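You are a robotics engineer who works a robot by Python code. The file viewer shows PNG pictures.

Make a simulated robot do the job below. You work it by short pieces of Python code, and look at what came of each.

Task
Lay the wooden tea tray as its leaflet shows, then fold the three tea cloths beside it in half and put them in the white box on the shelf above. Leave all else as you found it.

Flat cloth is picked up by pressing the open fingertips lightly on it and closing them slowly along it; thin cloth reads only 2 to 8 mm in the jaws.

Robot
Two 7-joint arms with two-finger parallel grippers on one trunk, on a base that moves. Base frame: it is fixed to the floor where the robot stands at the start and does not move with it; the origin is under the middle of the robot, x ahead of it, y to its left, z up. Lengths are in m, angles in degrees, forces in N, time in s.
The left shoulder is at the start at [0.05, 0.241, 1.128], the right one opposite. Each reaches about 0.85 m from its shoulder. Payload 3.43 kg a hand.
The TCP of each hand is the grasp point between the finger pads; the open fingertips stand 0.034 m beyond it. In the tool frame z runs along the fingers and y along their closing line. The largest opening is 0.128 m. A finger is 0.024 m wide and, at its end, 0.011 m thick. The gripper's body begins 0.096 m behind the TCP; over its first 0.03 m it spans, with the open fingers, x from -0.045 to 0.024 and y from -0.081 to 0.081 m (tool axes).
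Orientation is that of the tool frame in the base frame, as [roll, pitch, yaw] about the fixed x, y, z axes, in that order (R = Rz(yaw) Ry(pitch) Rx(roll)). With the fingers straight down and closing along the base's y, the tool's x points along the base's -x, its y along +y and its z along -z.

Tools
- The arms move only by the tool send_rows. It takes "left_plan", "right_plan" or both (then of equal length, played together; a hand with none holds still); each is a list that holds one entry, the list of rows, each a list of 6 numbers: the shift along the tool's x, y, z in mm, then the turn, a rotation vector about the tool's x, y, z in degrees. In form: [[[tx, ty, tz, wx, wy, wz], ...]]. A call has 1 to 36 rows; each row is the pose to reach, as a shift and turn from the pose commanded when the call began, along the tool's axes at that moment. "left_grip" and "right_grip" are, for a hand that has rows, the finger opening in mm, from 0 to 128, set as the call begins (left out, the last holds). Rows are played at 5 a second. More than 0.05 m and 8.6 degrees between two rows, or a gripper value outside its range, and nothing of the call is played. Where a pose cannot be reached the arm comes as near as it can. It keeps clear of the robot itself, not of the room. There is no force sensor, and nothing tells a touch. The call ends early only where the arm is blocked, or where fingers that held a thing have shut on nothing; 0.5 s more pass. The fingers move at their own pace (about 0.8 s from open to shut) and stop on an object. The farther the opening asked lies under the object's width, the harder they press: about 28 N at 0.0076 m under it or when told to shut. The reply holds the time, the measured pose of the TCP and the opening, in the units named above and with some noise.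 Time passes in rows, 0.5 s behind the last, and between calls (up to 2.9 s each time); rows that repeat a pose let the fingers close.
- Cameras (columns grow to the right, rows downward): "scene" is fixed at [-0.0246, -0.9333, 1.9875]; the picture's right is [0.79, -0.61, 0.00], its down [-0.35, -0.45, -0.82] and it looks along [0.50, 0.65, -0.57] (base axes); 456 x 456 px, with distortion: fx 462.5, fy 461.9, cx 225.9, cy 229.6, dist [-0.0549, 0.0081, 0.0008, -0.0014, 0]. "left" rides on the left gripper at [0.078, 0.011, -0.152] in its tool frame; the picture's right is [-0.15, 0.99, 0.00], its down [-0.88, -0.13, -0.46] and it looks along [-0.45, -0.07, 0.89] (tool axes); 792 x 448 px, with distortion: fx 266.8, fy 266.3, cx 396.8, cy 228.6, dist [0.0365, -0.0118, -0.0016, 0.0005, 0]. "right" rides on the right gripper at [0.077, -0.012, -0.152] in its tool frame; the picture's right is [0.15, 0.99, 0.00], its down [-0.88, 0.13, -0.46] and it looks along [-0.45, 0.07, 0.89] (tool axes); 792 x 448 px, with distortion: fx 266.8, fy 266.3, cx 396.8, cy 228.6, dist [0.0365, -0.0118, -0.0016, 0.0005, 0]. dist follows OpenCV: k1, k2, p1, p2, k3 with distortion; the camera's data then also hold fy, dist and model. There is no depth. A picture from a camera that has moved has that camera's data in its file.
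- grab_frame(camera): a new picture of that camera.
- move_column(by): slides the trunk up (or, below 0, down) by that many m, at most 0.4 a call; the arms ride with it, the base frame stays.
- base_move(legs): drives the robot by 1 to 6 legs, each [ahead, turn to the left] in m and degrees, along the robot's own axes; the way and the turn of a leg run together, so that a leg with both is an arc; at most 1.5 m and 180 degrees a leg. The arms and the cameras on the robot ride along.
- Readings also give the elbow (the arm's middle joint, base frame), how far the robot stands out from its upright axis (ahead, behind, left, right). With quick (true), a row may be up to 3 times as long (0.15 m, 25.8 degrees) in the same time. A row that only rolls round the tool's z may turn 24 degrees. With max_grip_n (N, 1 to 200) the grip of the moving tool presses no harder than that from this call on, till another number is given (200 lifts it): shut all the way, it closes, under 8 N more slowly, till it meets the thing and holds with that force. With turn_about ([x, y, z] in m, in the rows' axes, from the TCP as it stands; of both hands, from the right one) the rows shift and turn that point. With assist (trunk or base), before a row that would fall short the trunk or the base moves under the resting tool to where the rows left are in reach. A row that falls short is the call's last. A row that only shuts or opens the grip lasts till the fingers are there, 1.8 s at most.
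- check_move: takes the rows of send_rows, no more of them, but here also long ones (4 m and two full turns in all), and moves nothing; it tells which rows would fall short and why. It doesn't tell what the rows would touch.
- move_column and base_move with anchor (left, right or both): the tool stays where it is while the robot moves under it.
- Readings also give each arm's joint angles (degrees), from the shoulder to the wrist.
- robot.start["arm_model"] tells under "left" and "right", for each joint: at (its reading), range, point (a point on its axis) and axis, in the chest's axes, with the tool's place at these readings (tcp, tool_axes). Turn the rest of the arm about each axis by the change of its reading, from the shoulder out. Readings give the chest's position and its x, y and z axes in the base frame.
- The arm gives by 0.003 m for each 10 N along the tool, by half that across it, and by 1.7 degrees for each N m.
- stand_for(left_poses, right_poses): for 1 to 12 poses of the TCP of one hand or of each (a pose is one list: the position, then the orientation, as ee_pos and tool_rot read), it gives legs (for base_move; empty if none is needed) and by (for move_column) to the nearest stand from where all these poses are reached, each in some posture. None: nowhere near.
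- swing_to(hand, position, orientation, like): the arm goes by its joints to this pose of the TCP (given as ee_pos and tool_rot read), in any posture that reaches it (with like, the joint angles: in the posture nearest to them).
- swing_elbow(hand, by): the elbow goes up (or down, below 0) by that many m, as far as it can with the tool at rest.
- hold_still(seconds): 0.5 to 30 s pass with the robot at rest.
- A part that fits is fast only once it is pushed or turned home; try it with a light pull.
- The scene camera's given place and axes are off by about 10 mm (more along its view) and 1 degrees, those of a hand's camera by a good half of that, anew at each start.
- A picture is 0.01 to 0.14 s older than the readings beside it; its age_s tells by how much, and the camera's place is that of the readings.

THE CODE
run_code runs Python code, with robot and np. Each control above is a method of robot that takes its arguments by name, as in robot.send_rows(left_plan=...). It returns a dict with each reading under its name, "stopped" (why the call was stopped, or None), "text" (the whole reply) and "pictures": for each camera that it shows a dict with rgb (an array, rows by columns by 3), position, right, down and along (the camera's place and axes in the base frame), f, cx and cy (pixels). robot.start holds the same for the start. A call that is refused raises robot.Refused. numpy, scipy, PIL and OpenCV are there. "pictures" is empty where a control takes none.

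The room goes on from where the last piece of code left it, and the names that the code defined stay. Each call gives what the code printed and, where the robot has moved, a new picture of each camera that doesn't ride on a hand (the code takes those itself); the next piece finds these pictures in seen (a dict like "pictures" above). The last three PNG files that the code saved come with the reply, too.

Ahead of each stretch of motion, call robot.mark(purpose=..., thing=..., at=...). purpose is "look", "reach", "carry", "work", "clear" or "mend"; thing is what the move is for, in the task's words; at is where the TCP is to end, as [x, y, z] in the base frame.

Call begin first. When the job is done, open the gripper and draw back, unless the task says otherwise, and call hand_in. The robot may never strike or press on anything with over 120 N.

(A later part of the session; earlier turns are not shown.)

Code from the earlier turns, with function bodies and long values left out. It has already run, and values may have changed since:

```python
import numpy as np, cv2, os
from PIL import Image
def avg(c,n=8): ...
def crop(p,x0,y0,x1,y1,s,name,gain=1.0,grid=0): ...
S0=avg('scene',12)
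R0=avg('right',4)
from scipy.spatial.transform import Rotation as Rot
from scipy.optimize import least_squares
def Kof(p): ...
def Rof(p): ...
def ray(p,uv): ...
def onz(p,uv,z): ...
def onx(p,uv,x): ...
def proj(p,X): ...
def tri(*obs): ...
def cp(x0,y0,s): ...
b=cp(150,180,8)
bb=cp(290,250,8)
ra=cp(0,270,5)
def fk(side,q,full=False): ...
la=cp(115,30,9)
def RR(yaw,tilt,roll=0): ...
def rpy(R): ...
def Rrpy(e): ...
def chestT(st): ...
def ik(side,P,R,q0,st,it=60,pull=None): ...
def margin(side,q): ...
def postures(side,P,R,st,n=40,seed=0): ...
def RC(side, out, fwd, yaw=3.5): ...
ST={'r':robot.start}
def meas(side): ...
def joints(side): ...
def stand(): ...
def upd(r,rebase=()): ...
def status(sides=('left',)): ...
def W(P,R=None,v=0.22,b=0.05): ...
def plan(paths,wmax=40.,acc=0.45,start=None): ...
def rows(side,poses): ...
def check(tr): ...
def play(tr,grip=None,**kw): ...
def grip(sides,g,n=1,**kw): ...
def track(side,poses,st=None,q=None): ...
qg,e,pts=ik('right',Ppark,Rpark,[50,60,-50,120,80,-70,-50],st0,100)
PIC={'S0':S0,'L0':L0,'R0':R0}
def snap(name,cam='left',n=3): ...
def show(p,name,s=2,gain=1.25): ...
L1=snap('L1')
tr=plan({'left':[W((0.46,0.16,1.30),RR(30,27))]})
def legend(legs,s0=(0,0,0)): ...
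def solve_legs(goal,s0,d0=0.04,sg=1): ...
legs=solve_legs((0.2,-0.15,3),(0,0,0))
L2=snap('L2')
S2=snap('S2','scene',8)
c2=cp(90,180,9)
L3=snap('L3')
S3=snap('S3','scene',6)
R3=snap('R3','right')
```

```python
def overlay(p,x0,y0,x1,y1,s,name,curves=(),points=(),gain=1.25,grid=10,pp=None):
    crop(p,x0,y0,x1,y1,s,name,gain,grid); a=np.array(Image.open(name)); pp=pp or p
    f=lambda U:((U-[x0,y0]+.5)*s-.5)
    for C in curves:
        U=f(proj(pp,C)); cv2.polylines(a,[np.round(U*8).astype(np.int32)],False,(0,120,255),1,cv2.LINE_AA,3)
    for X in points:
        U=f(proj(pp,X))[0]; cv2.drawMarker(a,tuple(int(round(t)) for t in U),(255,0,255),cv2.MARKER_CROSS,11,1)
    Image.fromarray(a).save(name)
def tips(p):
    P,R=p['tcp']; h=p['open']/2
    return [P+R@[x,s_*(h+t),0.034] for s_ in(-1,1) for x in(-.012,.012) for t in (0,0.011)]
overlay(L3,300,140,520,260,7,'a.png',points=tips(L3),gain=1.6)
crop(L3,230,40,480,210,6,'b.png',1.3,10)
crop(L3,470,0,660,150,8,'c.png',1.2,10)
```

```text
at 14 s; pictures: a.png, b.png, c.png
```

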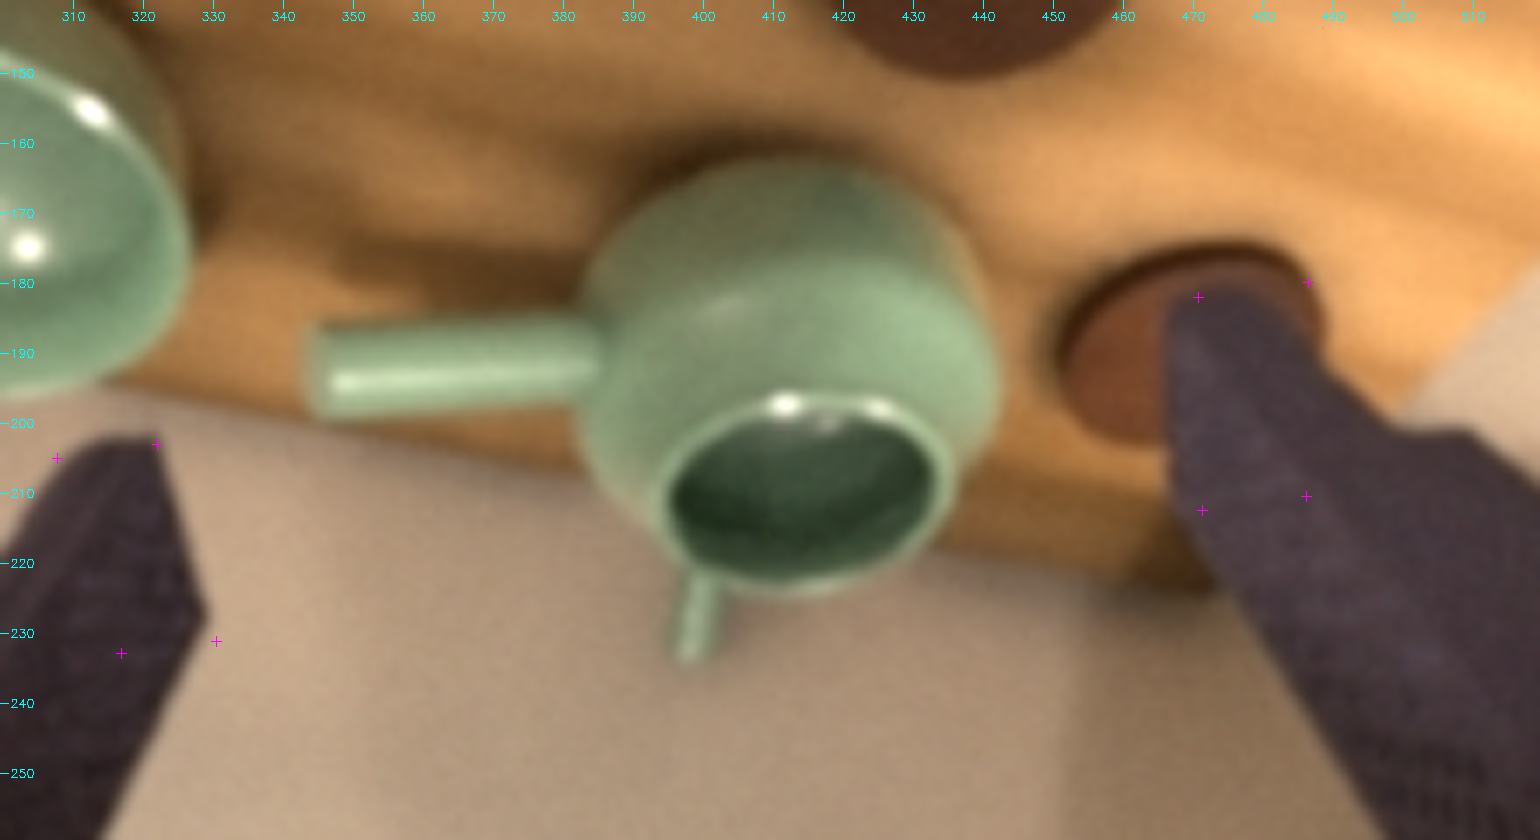

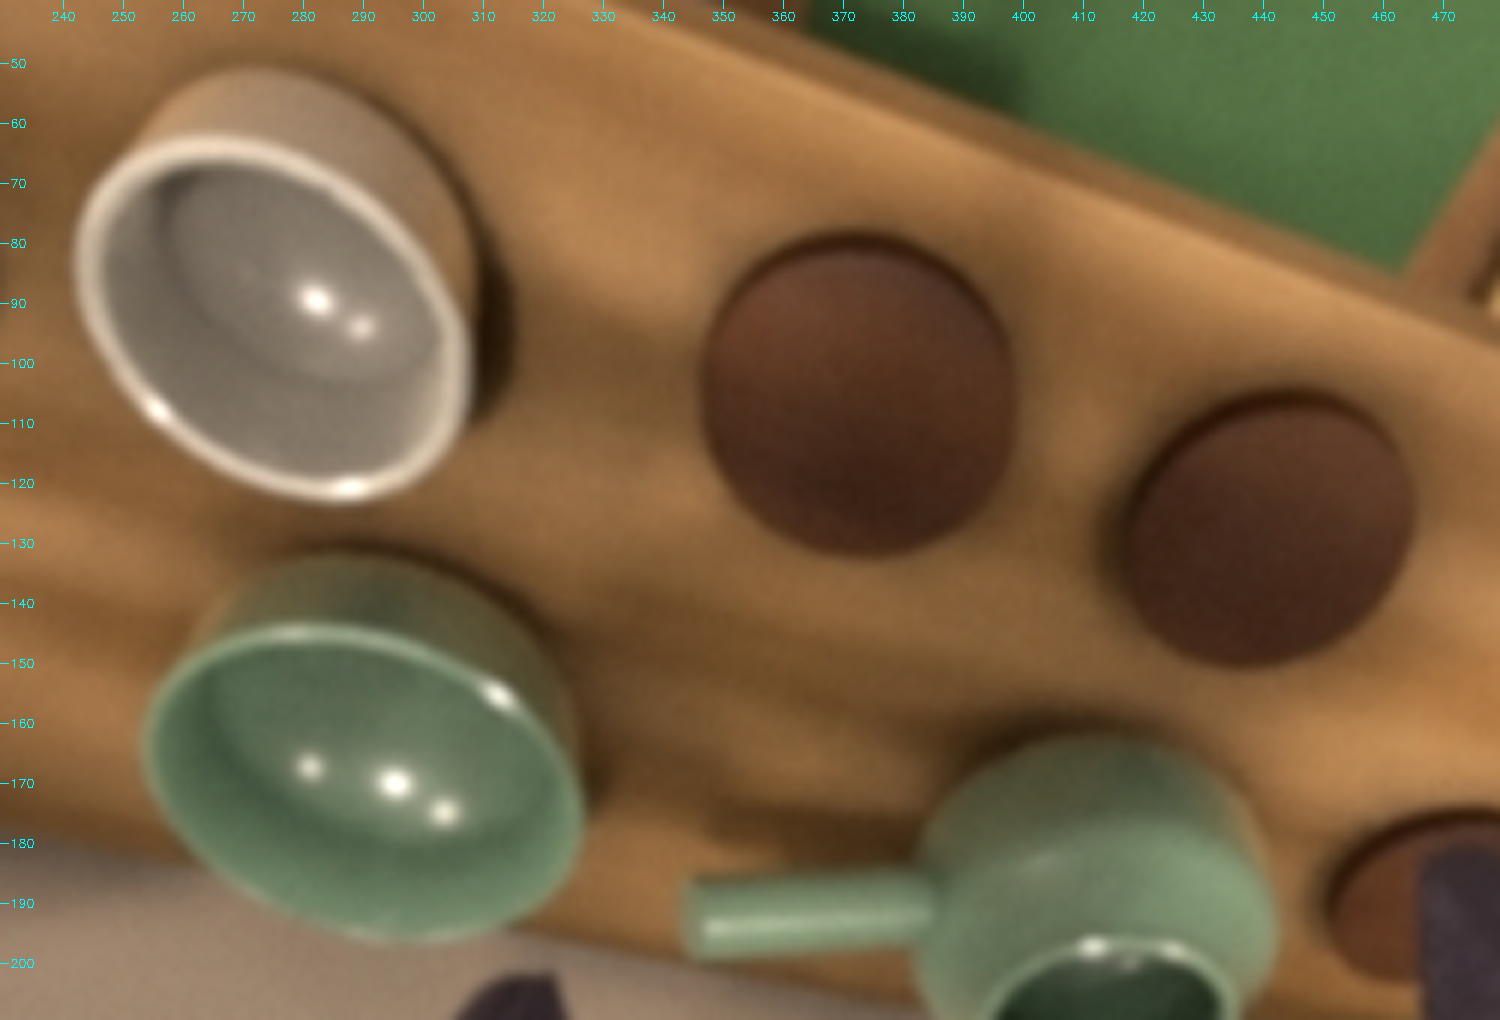

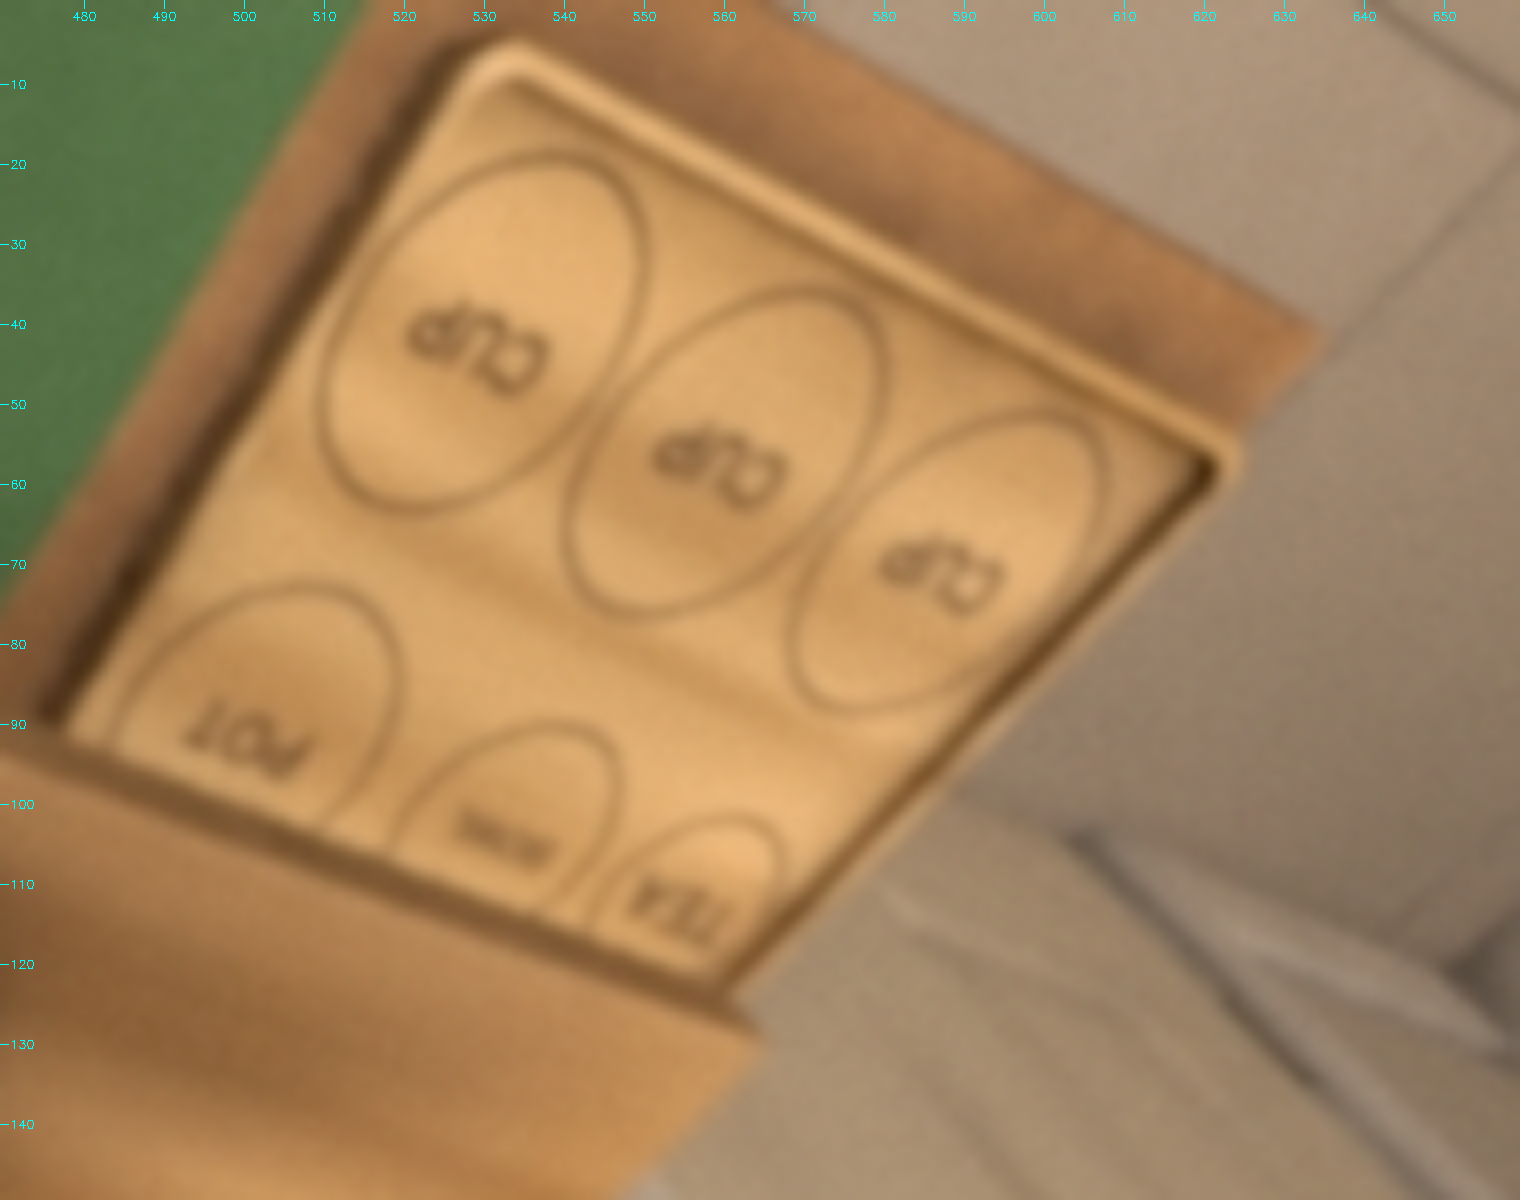

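```python
CAL={c:np.zeros(6) for c in('left','right','scene')}
def cor(p,cal=None):
    c=(cal or CAL)[p['cam']]; R=Rof(p); u,_,vt=np.linalg.svd(R); R=u@vt
    R2=R@Rot.from_rotvec(c[3:]).as_matrix(); q=dict(p)
    q['position']=np.array(p['position'])+R@c[:3]; q['right'],q['down'],q['along']=R2.T; return q
def fproj(p,X):
    c=(np.atleast_2d(X)-p['position'])@Rof(p); x=c[:,0]/c[:,2];y=c[:,1]/c[:,2]; k1,k2,p1,p2,k3=p['dist']; r2=x*x+y*y
    d=1+k1*r2+k2*r2*r2
    return np.stack([p['f']*(x*d+2*p1*x*y+p2*(r2+2*x*x))+p['cx'],p['fy']*(y*d+p1*(r2+2*y*y)+2*p2*x*y)+p['cy']],1)
def circ(c,n=73):
    a=np.linspace(0,2*np.pi,n); return np.stack([c[0]+c[3]*np.cos(a),c[1]+c[3]*np.sin(a),np.full(n,c[2])],1)
def cdist(p,c,U):
    C=fproj(p,circ(c,121)); A=C[:-1];D=C[1:]-A; U=np.atleast_2d(U)
    w=U[:,None]-A[None]; t=np.clip((w*D).sum(2)/(D*D).sum(1),0,1); d=np.linalg.norm(w-t[...,None]*D,axis=2); i=d.argmin(1); k=np.arange(len(U))
    sg=np.sign(D[i,0]*w[k,i,1]-D[i,1]*w[k,i,0]); return sg*d[k,i]
PO=[];CO=[];FO=[]   # point, circle, fixed (known place) observations
PT={};CI={}
def addp(name,pic,uv,sig=0.6): PO.append((name,pic,np.array(uv,float),sig))
def addc(name,pic,f,uvs,sig=0.6): CO.append((name,pic,np.array([f(*u) for u in uvs]),sig))
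for k,v in pts.items() if isinstance(pts,dict) else []: pass
s=cp(100,220,5); l=cp(50,200,3); r=cp(230,170,3.5); f2=cp(0,0,2)
for k,o in {'g_fr':[('S0',s(446,566)),('L0',l(971,96)),('R0',r(787,175)),('L1',f2(754,421)),('L2',f2(590,40)),('R1',f2(594,572))],
'p_fl':[('S0',s(476,590)),('L0',l(921,112)),('R0',r(751,175)),('L1',f2(726,430)),('L2',f2(557,31)),('R1',f2(586,553)),('R3',f2(745,679))],
'p_fr':[('S0',s(719,817)),('L0',l(505,178)),('R0',r(455,148)),('L1',f2(492,468)),('R1',f2(533,346)),('R3',f2(763,549))],
'o_fl':[('S0',s(753,846)),('L0',l(465,197)),('R0',r(419,151)),('L1',f2(469,478)),('R1',f2(514,308)),('R3',f2(761,526))],
'o_fr':[('S0',s(1058,1125)),('L0',l(75,257)),('L1',f2(243,513)),('R3',f2(802,219))],
'g_br':[('S0',s(712,408)),('R0',r(734,408)),('L2',f2(577,260))],
'p_bl':[('S0',s(742,424)),('R0',r(702,410)),('L2',f2(551,257))],
'p_br':[('S0',s(991,617)),('R0',r(445,388)),('L2',f2(315,196)),('R1',f2(257,268))],
'o_bl':[('S0',s(1028,639)),('R0',r(411,390)),('L2',f2(287,192)),('R1',f2(226,231))],
'o_br':[('S0',s(1330,876)),('R0',r(137,370)),('R3',f2(389,112))],
'g_fl':[('S2',c2(545,1050)),('L2',f2(824,130))],'g_bl':[('S2',c2(1010,800)),('L2',f2(757,306))],
'board_fl':[('S2',c2(143,738)),('L0',(736.8,155.5)),('L2',cp(380,60,9)(1328,328)),('L3',cp(470,0,8)(1328,340)),('L1',f2(1356,291))],
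'shelf_fl':[('S2',c2(632,312)),('L2',cp(0,140,3.7)(1507,226)),('L3',cp(470,0,8)(768,1042))],
'shelf_bl':[('S2',c2(1055,122)),('L2',cp(0,140,3.7)(1385,457)),('L3',cp(300,140,7)(1215,598))],
'handle':[('S0',b(718,297)),('L3',cp(300,140,7)(318,372)),('L2',cp(0,140,3.7)(853,428))],
'spout':[('S0',b(672,148)),('L3',cp(300,140,7)(690,660))],
'shelf_fr':[('S0',bb(1020,1165)),('R0',ra(310,200))],'box_fr':[('S0',bb(1055,992)),('R0',ra(138,355))],
'leaf_fl':[('S0',la(88,850)),('L3',f2(1476,648))]}.items():
    for pic,uv in o: addp(k,pic,uv,0.5 if pic[0]=='S' else 0.8)
    PT[k]=tri(*[(PIC[pic],uv) for pic,uv in o])[0]
fb=cp(230,40,6);fa=cp(300,140,7);fc=cp(470,0,8);fd=cp(380,60,9);fe=cp(520,140,6);fg=cp(0,140,3.7)
addc('cup1','L3',fb,[(215,148),(88,265),(160,410),(350,488),(457,355),(350,195)])
addc('bowl','L3',fb,[(295,632),(150,745),(260,895),(420,937),(578,810),(497,693)])
addc('sB','L3',fb,[(702,385),(865,560),(1018,400),(850,252),(750,505),(975,510)])
addc('sA','L3',fb,[(1130,555),(1245,668),(1417,505),(1295,410),(1355,620),(1175,650)])
addc('pot','L3',fa,[(787,404),(662,497),(780,588),(945,480),(880,408),(890,560)])
addc('sC','L3',fa,[(1065,375),(1140,448),(1326,325),(1230,265)])
addc('cup2','L3',f2,[(268,125),(312,88),(420,190),(378,215),(300,180),(370,112)],1)
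addc('cup3','L3',f2,[(30,8),(110,45),(177,130),(145,154),(60,122)],1)
addc('caddy','L3',f2,[(232,338),(270,316),(335,335),(369,378),(330,394),(262,373)],1)
for k,v in {'rR':[(555,155),(645,255),(410,510),(322,400),(400,225),(570,425)],'rM':[(805,290),(883,375),(640,615),(567,525),(660,360),(790,540)],'rL':[(1040,412),(1103,480),(855,712),(792,640),(890,480)],'rP':[(305,586),(402,685),(340,815),(120,730),(200,625)],'rB':[(550,724),(620,790),(560,900),(400,840),(460,760)],'rT':[(730,818),(780,865),(600,905),(650,850)]}.items(): addc(k,'L3',fc,v)
for k,v in {'rR':[(490,218),(613,350),(440,515),(322,375),(385,255),(560,465)],'rM':[(780,318),(888,425),(700,595),(603,475),(670,360),(830,540)],'rL':[(1060,408),(1143,490),(945,662),(862,570),(940,450)],'rP':[(370,573),(490,690),(325,825),(212,710),(260,615),(440,785)],'rB':[(660,683),(747,765),(605,877),(523,790),(570,715)],'rT':[(865,757),(935,820),(815,912),(745,845),(790,780)]}.items(): addc(k,'L2',fd,v)
for k,v in {'rR':[(335,417),(455,515),(390,630),(210,478),(425,450)],'rM':[(690,353),(806,450),(585,627),(480,530),(560,400),(740,565)],'rL':[(1065,288),(1170,375),(930,570),(828,480),(920,335),(1090,510)],'rB':[(695,692),(787,760),(735,845),(570,752)],'rT':[(985,662),(1057,720),(895,836),(825,780),(890,688)]}.items(): addc(k,'L0',fe,v)
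for k,v in {'cup1':[(444,195),(500,175),(551,184),(644,250),(590,277),(490,243)],'cup2':[(138,175),(200,154),(290,172),(370,243),(320,266),(200,235)],'bowl':[(558,352),(630,324),(730,345),(795,398),(715,430),(610,402)],'caddy':[(152,410),(210,399),(356,456),(320,468),(230,453)],'sB':[(797,190),(860,155),(968,222),(905,261)],'sC':[(1245,375),(1300,345),(1358,372),(1305,412)]}.items(): addc(k,'L2',fg,v,0.8)
for k,(u,z,rr) in {'rT':(c2(520,604),.766,.03),'rB':(c2(611,679),.766,.035),'rP':(c2(738,780),.766,.04),'rL':(c2(342,705),.766,.038),'rM':(c2(448,795),.766,.038),'rR':(c2(556,890),.766,.038),
 'cup1':(b(688,504),1.16,.026),'cup2':(b(866,586),1.16,.026),'cup3':(b(1031,693),1.16,.026),'bowl':(b(825,392),1.16,.038),'caddy':(b(1114,449),1.195,.027),'pot':(b(560,183),1.185,.025),'sA':(b(393,372),1.128,.028),'sB':(b(528,465),1.128,.028),'sC':(b(398,213),1.128,.028)}.items():
    addp(k,'S0',u,0.4); CI[k]=np.r_[onz(S0,u,z),rr]
P_,R_=L3['tcp']
for uv,(x,sy) in zip([(160,436),(209,615),(1165,292),(1168,490)],[(.011,-1),(-.011,-1),(.011,1),(-.011,1)]):
    FO.append(('L3',P_+R_@[x,sy*0.055,0.034],np.array(fa(*uv)),1.2))
def BA(verbose=True):
    pk=list(PT);ck=list(CI);cams=list(CAL); pics=sorted({o[1] for o in PO+CO if o[1][0]!='S'})
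    x0=np.r_[np.concatenate([CAL[c] for c in cams]),np.concatenate([PT[k] for k in pk]),np.concatenate([CI[k] for k in ck]),np.zeros(6*len(pics))]
    def un(x):
        cal={c:x[6*i:6*i+6] for i,c in enumerate(cams)};o=18
        pt={k:x[o+3*i:o+3*i+3] for i,k in enumerate(pk)};o+=3*len(pk)
        ci={k:x[o+4*i:o+4*i+4] for i,k in enumerate(ck)};o+=4*len(ck)
        nz={k:x[o+6*i:o+6*i+6] for i,k in enumerate(pics)}
        return cal,pt,ci,nz
    used={o[1] for o in PO+CO}|{o[0] for o in FO}
    def res(x,parts=False):
        cal,pt,ci,nz=un(x); C={k:cor(PIC[k],{PIC[k]['cam']:cal[PIC[k]['cam']]+nz.get(k,0)}) for k in used}; out=[];lab=[]
        for n_,pic,uv,sg in PO: out.append((fproj(C[pic],pt[n_] if n_ in pt else ci[n_][:3])[0]-uv)/sg);lab.append((n_,pic))
        for n_,pic,U,sg in CO: out.append(cdist(C[pic],ci[n_],U)/sg);lab.append((n_,pic))
        for pic,X,uv,sg in FO: out.append((fproj(cor(PIC[pic],cal),X)[0]-uv)/sg);lab.append(('fix',pic))
        for c in cams: out.append(cal[c]/(np.r_[[.01]*3,[.017]*3] if c=='scene' else np.r_[[.004]*3,[.008]*3]));lab.append(('prior',c))
        for k in pics: out.append(nz[k]/np.r_[[.0006]*3,[.0015]*3]);lab.append(('nz',k))
        for grp in (['rT','rB','rP','rL','rM','rR'],['cup1','cup2','cup3'],['sA','sB','sC']):
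            z=np.array([ci[k][2] for k in grp]); out.append((z-z.mean())/0.0003);lab.append(('z',grp[0]))
            if len(grp)==3: z=np.array([ci[k][3] for k in grp]); out.append((z-z.mean())/0.0002);lab.append(('r',grp[0]))
        z=np.array([pt[k][2] for k in pk if k[:2] in('g_','p_','o_')]); out.append((z-z.mean())/0.0007);lab.append(('z','cloth'))
        z=np.array([pt[k][2] for k in pk if k.startswith('shelf_')]); out.append((z-z.mean())/0.0007);lab.append(('z','shelf'))
        return (out,lab) if parts else np.concatenate(out)
    so=least_squares(res,x0,loss='soft_l1',f_scale=1.5,x_scale=0.001,max_nfev=12)
    cal,pt,ci,nz=un(so.x); CAL.update({k:v.copy() for k,v in cal.items()});PT.update({k:v.copy() for k,v in pt.items()});CI.update({k:v.copy() for k,v in ci.items()})
    out,lab=res(so.x,True); print('rms',np.sqrt(np.mean(so.fun**2)))
    for o,l_ in zip(out,lab):
        if np.abs(o).max()>2.2: print('  big',l_,o.round(1))
    for c in cams: print(c,(CAL[c][:3]*1000).round(1),np.degrees(CAL[c][3:]).round(2))
    if verbose:
        for k in pk: print(k,PT[k])
        for k in ck: print(k,CI[k])
import time;t0=time.time();BA();print(time.time()-t0)
```

```text
rms 1.0282705435488415
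  big ('g_fr', 'L2') [-0.3 -2.4]
  big ('p_fr', 'S0') [-2.7 -0.8]
  big ('o_fl', 'S0') [-0.7 -2.9]
  big ('o_bl', 'S0') [-0.1 -2.7]
  big ('board_fl', 'L0') [-4.7 -0.8]
  big ('board_fl', 'L3') [-2.9  1.6]
  big ('spout', 'L3') [-2.9 -0.7]
  big ('leaf_fl', 'S0') [-1.3 -2.9]
  big ('leaf_fl', 'L3') [-9.4 -4.8]
  big ('rL', 'L0') [ 0.3 -1.   0.2  0.5  3.   1. ]
  big ('nz', 'L0') [ 0.6  1.1 -4.9 -0.9  1.2  0.6]
  big ('nz', 'L3') [1.  3.7 1.1 0.6 1.6 0. ]
  big ('z', 'cloth') [ 0.2 -0.  -0.5 -0.5 -2.1 -0.3  0.4 -2.6 -0.9  0.7  0.2  5.5]
left [ 1.6  4.2 -7.5] [ 0.15  0.31 -0.1 ]
right [-1.4 -1.1  1.9] [ 0.09 -0.06 -0.01]
scene [-1.1  0.9  2.6] [-0.02  0.05  0.  ]
g_fr [0.5584 0.032  0.7653]
p_fl [0.564  0.0024 0.7652]
p_fr [ 0.5745 -0.2463  0.7648]
o_fl [ 0.5824 -0.2748  0.7648]
o_fr [ 0.5932 -0.5254  0.7637]
g_br [0.8103 0.0416 0.765 ]
p_bl [0.8153 0.0114 0.7655]
p_br [ 0.8307 -0.2354  0.7634]
o_bl [ 0.838  -0.2642  0.7645]
o_br [ 0.8453 -0.5172  0.7657]
g_fl [0.5488 0.2748 0.7653]
g_bl [0.7944 0.2819 0.769 ]
board_fl [0.5167 0.5991 0.7408]
shelf_fl [0.6165 0.2609 1.119 ]
shelf_bl [0.8253 0.2748 1.1195]
handle [0.7685 0.0167 1.1743]
spout [0.8154 0.107  1.1841]
shelf_fr [ 0.6793 -0.7099  1.1196]
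box_fr [ 0.6832 -0.7002  1.1816]
leaf_fl [0.7083 0.6525 1.3056]
rT [0.6996 0.5543 0.7642 0.031 ]
rB [0.7042 0.4768 0.7642 0.0356]
rP [0.7104 0.3768 0.7642 0.0437]
rL [0.5941 0.5355 0.7641 0.0409]
rM [0.5996 0.4469 0.7641 0.0409]
rR [0.6053 0.3586 0.7642 0.0406]
cup1 [ 0.6826 -0.0715  1.16    0.0256]
cup2 [ 0.7015 -0.1499  1.16    0.0258]
cup3 [ 0.7081 -0.2317  1.16    0.0254]
bowl [ 0.7721 -0.0473  1.1607  0.0393]
caddy [ 0.8013 -0.1718  1.1907  0.0265]
pot [0.7612 0.1099 1.1832 0.0274]
sA [0.6729 0.1075 1.1273 0.0289]
sB [0.678  0.0212 1.1274 0.0289]
sC [0.7466 0.2069 1.1273 0.0289]
8.246563911437988
at 14 s; pictures: none, as the robot has not moved
```

```python
for n_,pic,uv,sg in PO:
    if n_ in('board_fl','o_fr','p_fr','g_fl'): print(n_,pic,uv.round(1),onz(PIC[pic],uv,0.76))
print(onz(R0,r(1455,207),.76))
for pic in ['L0','L1','L2','L3']:
    p=PIC[pic]; print(pic,p['position'],p['f'],p['cx'],p['cy'],p['dist'],p['model'])
    for n_,pc,U,sg in CO:
        if pc==pic and n_[0]=='r':
            X=np.array([onz(p,u,.764) for u in U]); so=least_squares(lambda c:np.hypot(X[:,0]-c[0],X[:,1]-c[1])-c[2],[X[:,0].mean(),X[:,1].mean(),.04]); print('  ',n_,so.x)
overlay(L1,500,130,700,290,7,'a.png',curves=[circ(CI[k]) for k in CI if k[0]=='r'],points=[PT['board_fl']])
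```

```text
p_fr S0 [243.4 383. ] [ 0.5798 -0.2469  0.76  ]
p_fr L0 [218. 259.] [ 0.5702 -0.2476  0.76  ]
p_fr R0 [359.6 211.9] [ 0.5821 -0.2438  0.76  ]
p_fr L1 [245.8 233.8] [ 0.5714 -0.2483  0.76  ]
p_fr R1 [266.2 172.8] [ 0.5762 -0.242   0.76  ]
p_fr R3 [381.2 274.2] [ 0.5742 -0.2364  0.76  ]
o_fr S0 [311.2 444.6] [ 0.5973 -0.5245  0.76  ]
o_fr L0 [ 74.7 285.3] [ 0.5883 -0.5232  0.76  ]
o_fr L1 [121.2 256.2] [ 0.5872 -0.5254  0.76  ]
o_fr R3 [400.8 109.2] [ 0.5922 -0.5241  0.76  ]
g_fl S2 [150.1 296.2] [0.5502 0.2804 0.76  ]
g_fl L2 [411.8  64.8] [0.5546 0.2753 0.76  ]
board_fl S2 [105.4 261.6] [0.5086 0.5819 0.76  ]
board_fl L0 [736.8 155.5] [0.5077 0.5599 0.76  ]
board_fl L2 [527.1  96. ] [0.5169 0.5766 0.76  ]
board_fl L3 [635.6  42.1] [0.523  0.5712 0.76  ]
board_fl L1 [677.8 145.2] [0.5109 0.5646 0.76  ]
[0.5148 0.6043 0.76  ]
L0 [0.3555 0.094  1.1526] 266.8 396.8 228.6 [ 0.0365 -0.0118 -0.0016  0.0005  0.    ] radial
   rR [0.5982 0.3451 0.0388]
   rM [0.5926 0.4292 0.0401]
   rL [0.5873 0.5141 0.0401]
   rB [0.6943 0.458  0.0343]
   rT [0.6894 0.5316 0.0301]
L1 [0.3555 0.0939 1.2477] 266.8 396.8 228.6 [ 0.0365 -0.0118 -0.0016  0.0005  0.    ] radial
L2 [0.3349 0.1003 1.4021] 266.8 396.8 228.6 [ 0.0365 -0.0118 -0.0016  0.0005  0.    ] radial
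   rR [0.6095 0.3546 0.0406]
   rM [0.6047 0.442  0.0405]
   rL [0.5989 0.5294 0.0402]
   rP [0.7142 0.3717 0.0438]
   rB [0.7092 0.4715 0.0365]
   rT [0.7041 0.5478 0.0312]
L3 [ 0.5307 -0.0411  1.4016] 266.8 396.8 228.6 [ 0.0365 -0.0118 -0.0016  0.0005  0.    ] radial
   rR [0.6118 0.3497 0.04  ]
   rM [0.6073 0.4361 0.0392]
   rL [0.6027 0.524  0.0396]
   rP [0.7158 0.3679 0.043 ]
   rB [0.7102 0.466  0.0348]
   rT [0.7047 0.5408 0.0281]
at 14 s; pictures: a.png
```

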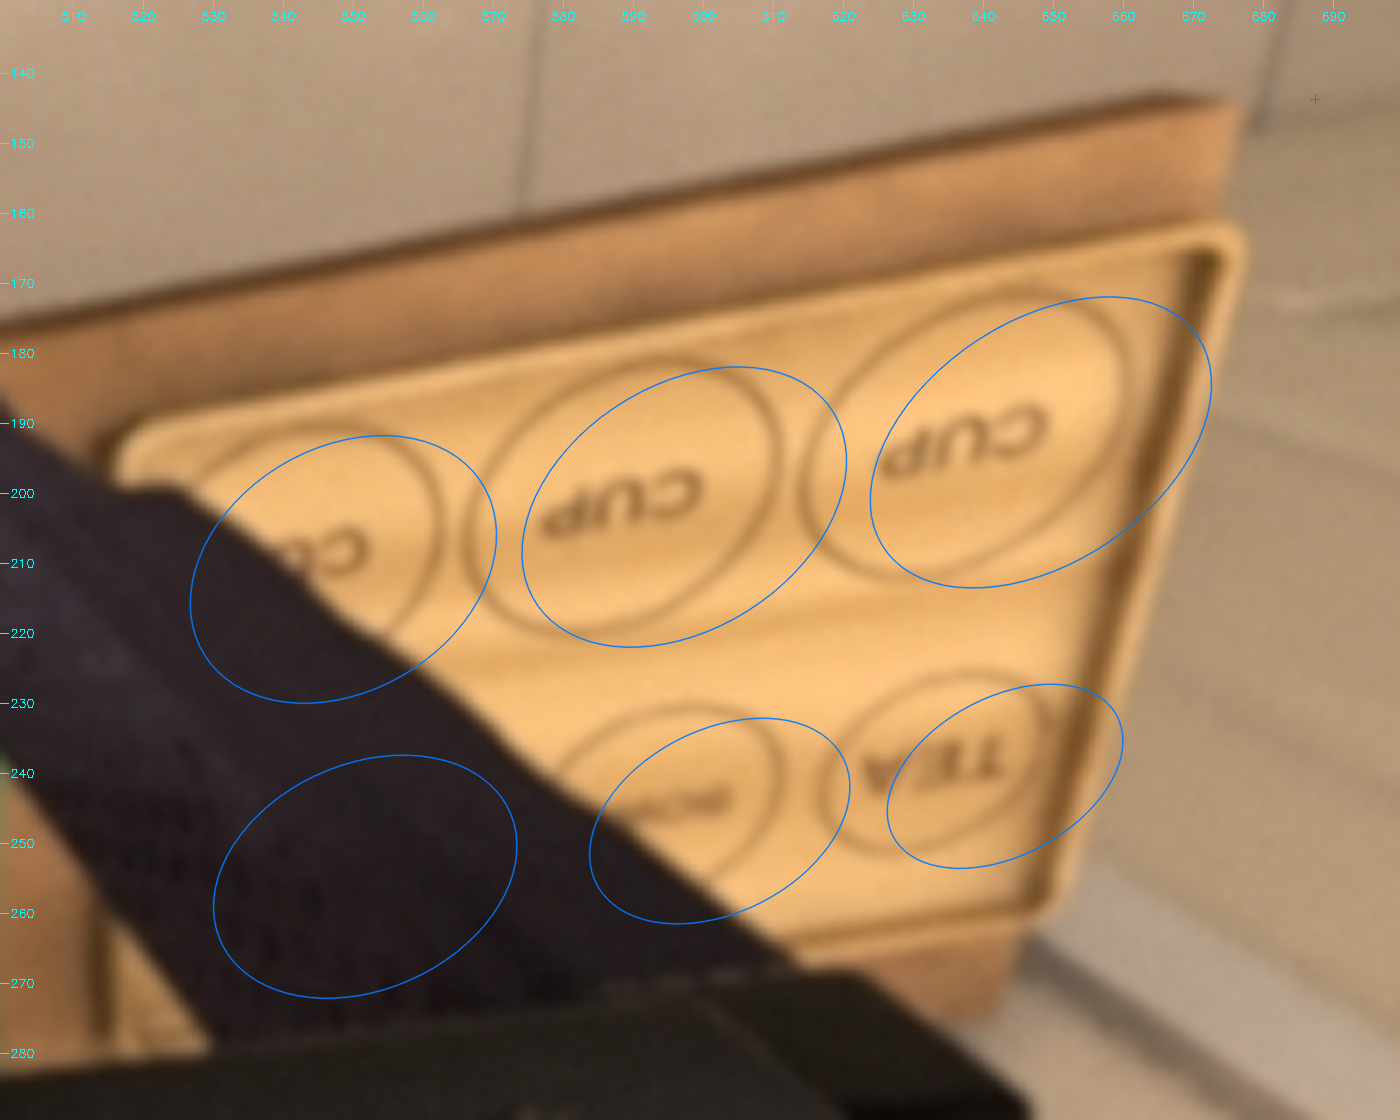

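```python
for c in CAL: CAL[c]=np.r_[np.zeros(6),np.zeros(4)]
def cor(p,cal=None):
    c=(cal or CAL)[p['cam']]; R=Rof(p); u,_,vt=np.linalg.svd(R); R=u@vt
    R2=R@Rot.from_rotvec(c[3:6]).as_matrix(); q=dict(p)
    q['position']=np.array(p['position'])+R@c[:3]; q['right'],q['down'],q['along']=R2.T
    q['f']=p['f']*(1+c[6]);q['fy']=p['fy']*(1+c[6]);q['dist']=np.array(p['dist'])+[c[7],0,0,0,0]; q['cx']=p['cx']+c[8]*267;q['cy']=p['cy']+c[9]*267
    return q
ff=cp(500,130,7)
for k,v in {'rR':[(320,420),(443,525),(385,632)],'rM':[(660,358),(778,460),(570,633),(468,545),(540,405)],'rL':[(1020,289),(1128,380),(900,580),(805,490),(890,335)],'rB':[(690,706),(780,778),(720,868),(565,772)],'rT':[(970,672),(1052,735),(885,853),(822,795)]}.items(): addc(k,'L1',ff,v)
PO[:]=[o for o in PO if not(o[0]=='leaf_fl')]; leaf=PT.pop('leaf_fl')
def BA(verbose=True,sint=(0.01,0.01,0.005,0.005),nfev=40,snz=(.0006,.0015)):
    pk=list(PT);ck=list(CI);cams=list(CAL); pics=sorted({o[1] for o in PO+CO if o[1][0]!='S'})
    x0=np.r_[np.concatenate([CAL[c] for c in cams]),np.concatenate([PT[k] for k in pk]),np.concatenate([CI[k] for k in ck]),np.zeros(6*len(pics))]
    def un(x):
        cal={c:x[10*i:10*i+10] for i,c in enumerate(cams)};o=30
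        pt={k:x[o+3*i:o+3*i+3] for i,k in enumerate(pk)};o+=3*len(pk)
        ci={k:x[o+4*i:o+4*i+4] for i,k in enumerate(ck)};o+=4*len(ck)
        nz={k:x[o+6*i:o+6*i+6] for i,k in enumerate(pics)}
        return cal,pt,ci,nz
    used={o[1] for o in PO+CO}|{o[0] for o in FO}
    def res(x,parts=False):
        cal,pt,ci,nz=un(x); C={k:cor(PIC[k],{PIC[k]['cam']:cal[PIC[k]['cam']]+np.r_[nz.get(k,np.zeros(6)),0,0,0,0]}) for k in used}; out=[];lab=[]
        for n_,pic,uv,sg in PO: out.append((fproj(C[pic],pt[n_] if n_ in pt else ci[n_][:3])[0]-uv)/sg);lab.append((n_,pic))
        for n_,pic,U,sg in CO: out.append(cdist(C[pic],ci[n_],U)/sg);lab.append((n_,pic))
        for pic,X,uv,sg in FO: out.append((fproj(cor(PIC[pic],cal),X)[0]-uv)/sg);lab.append(('fix',pic))
        out=[np.sign(o)*np.sqrt(2*4*(np.sqrt(1+o*o/4)-1)) for o in out]
        for c in cams: out.append(cal[c]/(np.r_[[.01]*3,[.017]*3,sint] if c=='scene' else np.r_[[.004]*3,[.008]*3,sint]));lab.append(('prior',c))
        for k in pics: out.append(nz[k]/np.r_[[snz[0]]*3,[snz[1]]*3]);lab.append(('nz',k))
        for grp in (['rT','rB','rP','rL','rM','rR'],['cup1','cup2','cup3'],['sA','sB','sC']):
            z=np.array([ci[k][2] for k in grp]); out.append((z-z.mean())/0.0003);lab.append(('z',grp[0]))
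            if len(grp)==3: z=np.array([ci[k][3] for k in grp]); out.append((z-z.mean())/0.0002);lab.append(('r',grp[0]))
        z=np.array([pt[k][2] for k in pk if k[:2] in('g_','p_','o_')]); out.append((z-z.mean())/0.0007);lab.append(('z','cloth'))
        out.append(np.array([pt['board_fl'][2]-z.mean()+0.001])/0.002);lab.append(('z','board'))
        z=np.array([pt[k][2] for k in pk if k.startswith('shelf_')]); out.append((z-z.mean())/0.0007);lab.append(('z','shelf'))
        return (out,lab) if parts else np.concatenate(out)
    so=least_squares(res,x0,method='lm',x_scale=0.001,max_nfev=nfev*len(x0)//4)
    cal,pt,ci,nz=un(so.x); CAL.update({k:v.copy() for k,v in cal.items()});PT.update({k:v.copy() for k,v in pt.items()});CI.update({k:v.copy() for k,v in ci.items()})
    out,lab=res(so.x,True); print('rms',np.sqrt(np.mean(so.fun**2)),'chi2',(so.fun**2).sum())
    for o,l_ in zip(out,lab):
        if np.abs(o).max()>2.2: print('  big',l_,o.round(1))
    for c in cams: print(c,(CAL[c][:3]*1000).round(1),np.degrees(CAL[c][3:6]).round(2),CAL[c][6:])
    if verbose:
        for k in pk: print(k,PT[k])
        for k in ck: print(k,CI[k])
t0=time.time();BA(False,sint=(1e-4,)*4);BA();print(time.time()-t0)
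```

```text
rms 0.5352597216581579 chi2 136.66191651330425
left [ 0.3  3.8 -8.1] [ 0.36  0.46 -0.04] [-0. -0.  0. -0.]
right [ 2.1 -5.4  8. ] [ 0.16 -0.33  0.02] [0. 0. 0. 0.]
scene [-5.7  3.1  2.3] [-0.08  0.18  0.03] [ 0. -0.  0. -0.]
rms 0.5140652902258186 chi2 126.05350948733356
left [ 0.6  3.3 -5.3] [ 0.34  0.5  -0.05] [-0.0066 -0.0035  0.0021 -0.0013]
right [ 3.4 -4.3  3.2] [ 0.01 -0.31  0.  ] [0.0053 0.0029 0.0029 0.0037]
scene [-2.6  2.9  1.6] [-0.07  0.07  0.08] [ 0.001  -0.0041 -0.0001 -0.0001]
g_fr [0.5582 0.0302 0.7599]
p_fl [0.5636 0.0003 0.7596]
p_fr [ 0.574  -0.2486  0.7598]
o_fl [ 0.5814 -0.277   0.7598]
o_fr [ 0.5912 -0.5275  0.76  ]
g_br [0.8077 0.0386 0.7599]
p_bl [0.8141 0.0091 0.76  ]
p_br [ 0.8262 -0.239   0.7598]
o_bl [ 0.8341 -0.2676  0.76  ]
o_br [ 0.844  -0.5184  0.7602]
g_fl [0.5465 0.2755 0.7599]
g_bl [0.7976 0.2866 0.7599]
board_fl [0.5077 0.5822 0.7589]
shelf_fl [0.6147 0.26   1.1158]
shelf_bl [0.8254 0.2757 1.1157]
handle [0.7665 0.0146 1.1721]
spout [0.8224 0.1132 1.1742]
shelf_fr [ 0.6773 -0.7105  1.1156]
box_fr [ 0.6821 -0.7008  1.1767]
rT [0.6951 0.5511 0.7646 0.0311]
rB [0.6995 0.4732 0.7647 0.0354]
rP [0.7061 0.3733 0.7646 0.0439]
rL [0.5893 0.5321 0.7647 0.041 ]
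rM [0.5949 0.4435 0.7646 0.0408]
rR [0.6005 0.3554 0.7647 0.0406]
cup1 [ 0.6801 -0.0733  1.1587  0.0255]
cup2 [ 0.6986 -0.1515  1.1588  0.0257]
cup3 [ 0.7048 -0.2333  1.1587  0.0254]
bowl [ 0.7686 -0.0494  1.1597  0.0391]
caddy [ 0.7994 -0.1743  1.1882  0.0267]
pot [0.7563 0.1055 1.184  0.027 ]
sA [0.6697 0.104  1.1273 0.0287]
sB [0.6749 0.0188 1.1272 0.0287]
sC [0.7425 0.2028 1.1273 0.0287]
23.51124143600464
at 14 s; pictures: none, as the robot has not moved
```

```python
def prof(name,pr): c=CI[name]; return [circ([c[0],c[1],z,r_]) for z,r_ in pr]
ZS=1.117
cv=prof('pot',[(1.184,.0285),(1.16,.042),(1.145,.0425),(1.128,.038),(ZS,.028)])+prof('bowl',[(1.16,.0405),(1.135,.036),(ZS,.024)])+prof('sB',[(1.127,.0287),(ZS,.027)])+prof('cup1',[(1.159,.0275),(1.13,.027),(ZS,.02)])
overlay(L3,230,40,480,240,6,'a.png',curves=cv,pp=cor(L3),points=tips(L3))
cv+=prof('caddy',[(1.188,.0275),(ZS,.0275)])
overlay(S0,185,190,305,270,12,'b.png',curves=cv,pp=cor(S0))
print('leaflet shelf')
Sc=cor(S0); L3c=cor(L3)
crop(S0,115,110,235,185,12,'c.png',1.3,10)
```

```text
leaflet shelf
at 14 s; pictures: a.png, b.png, c.png
```

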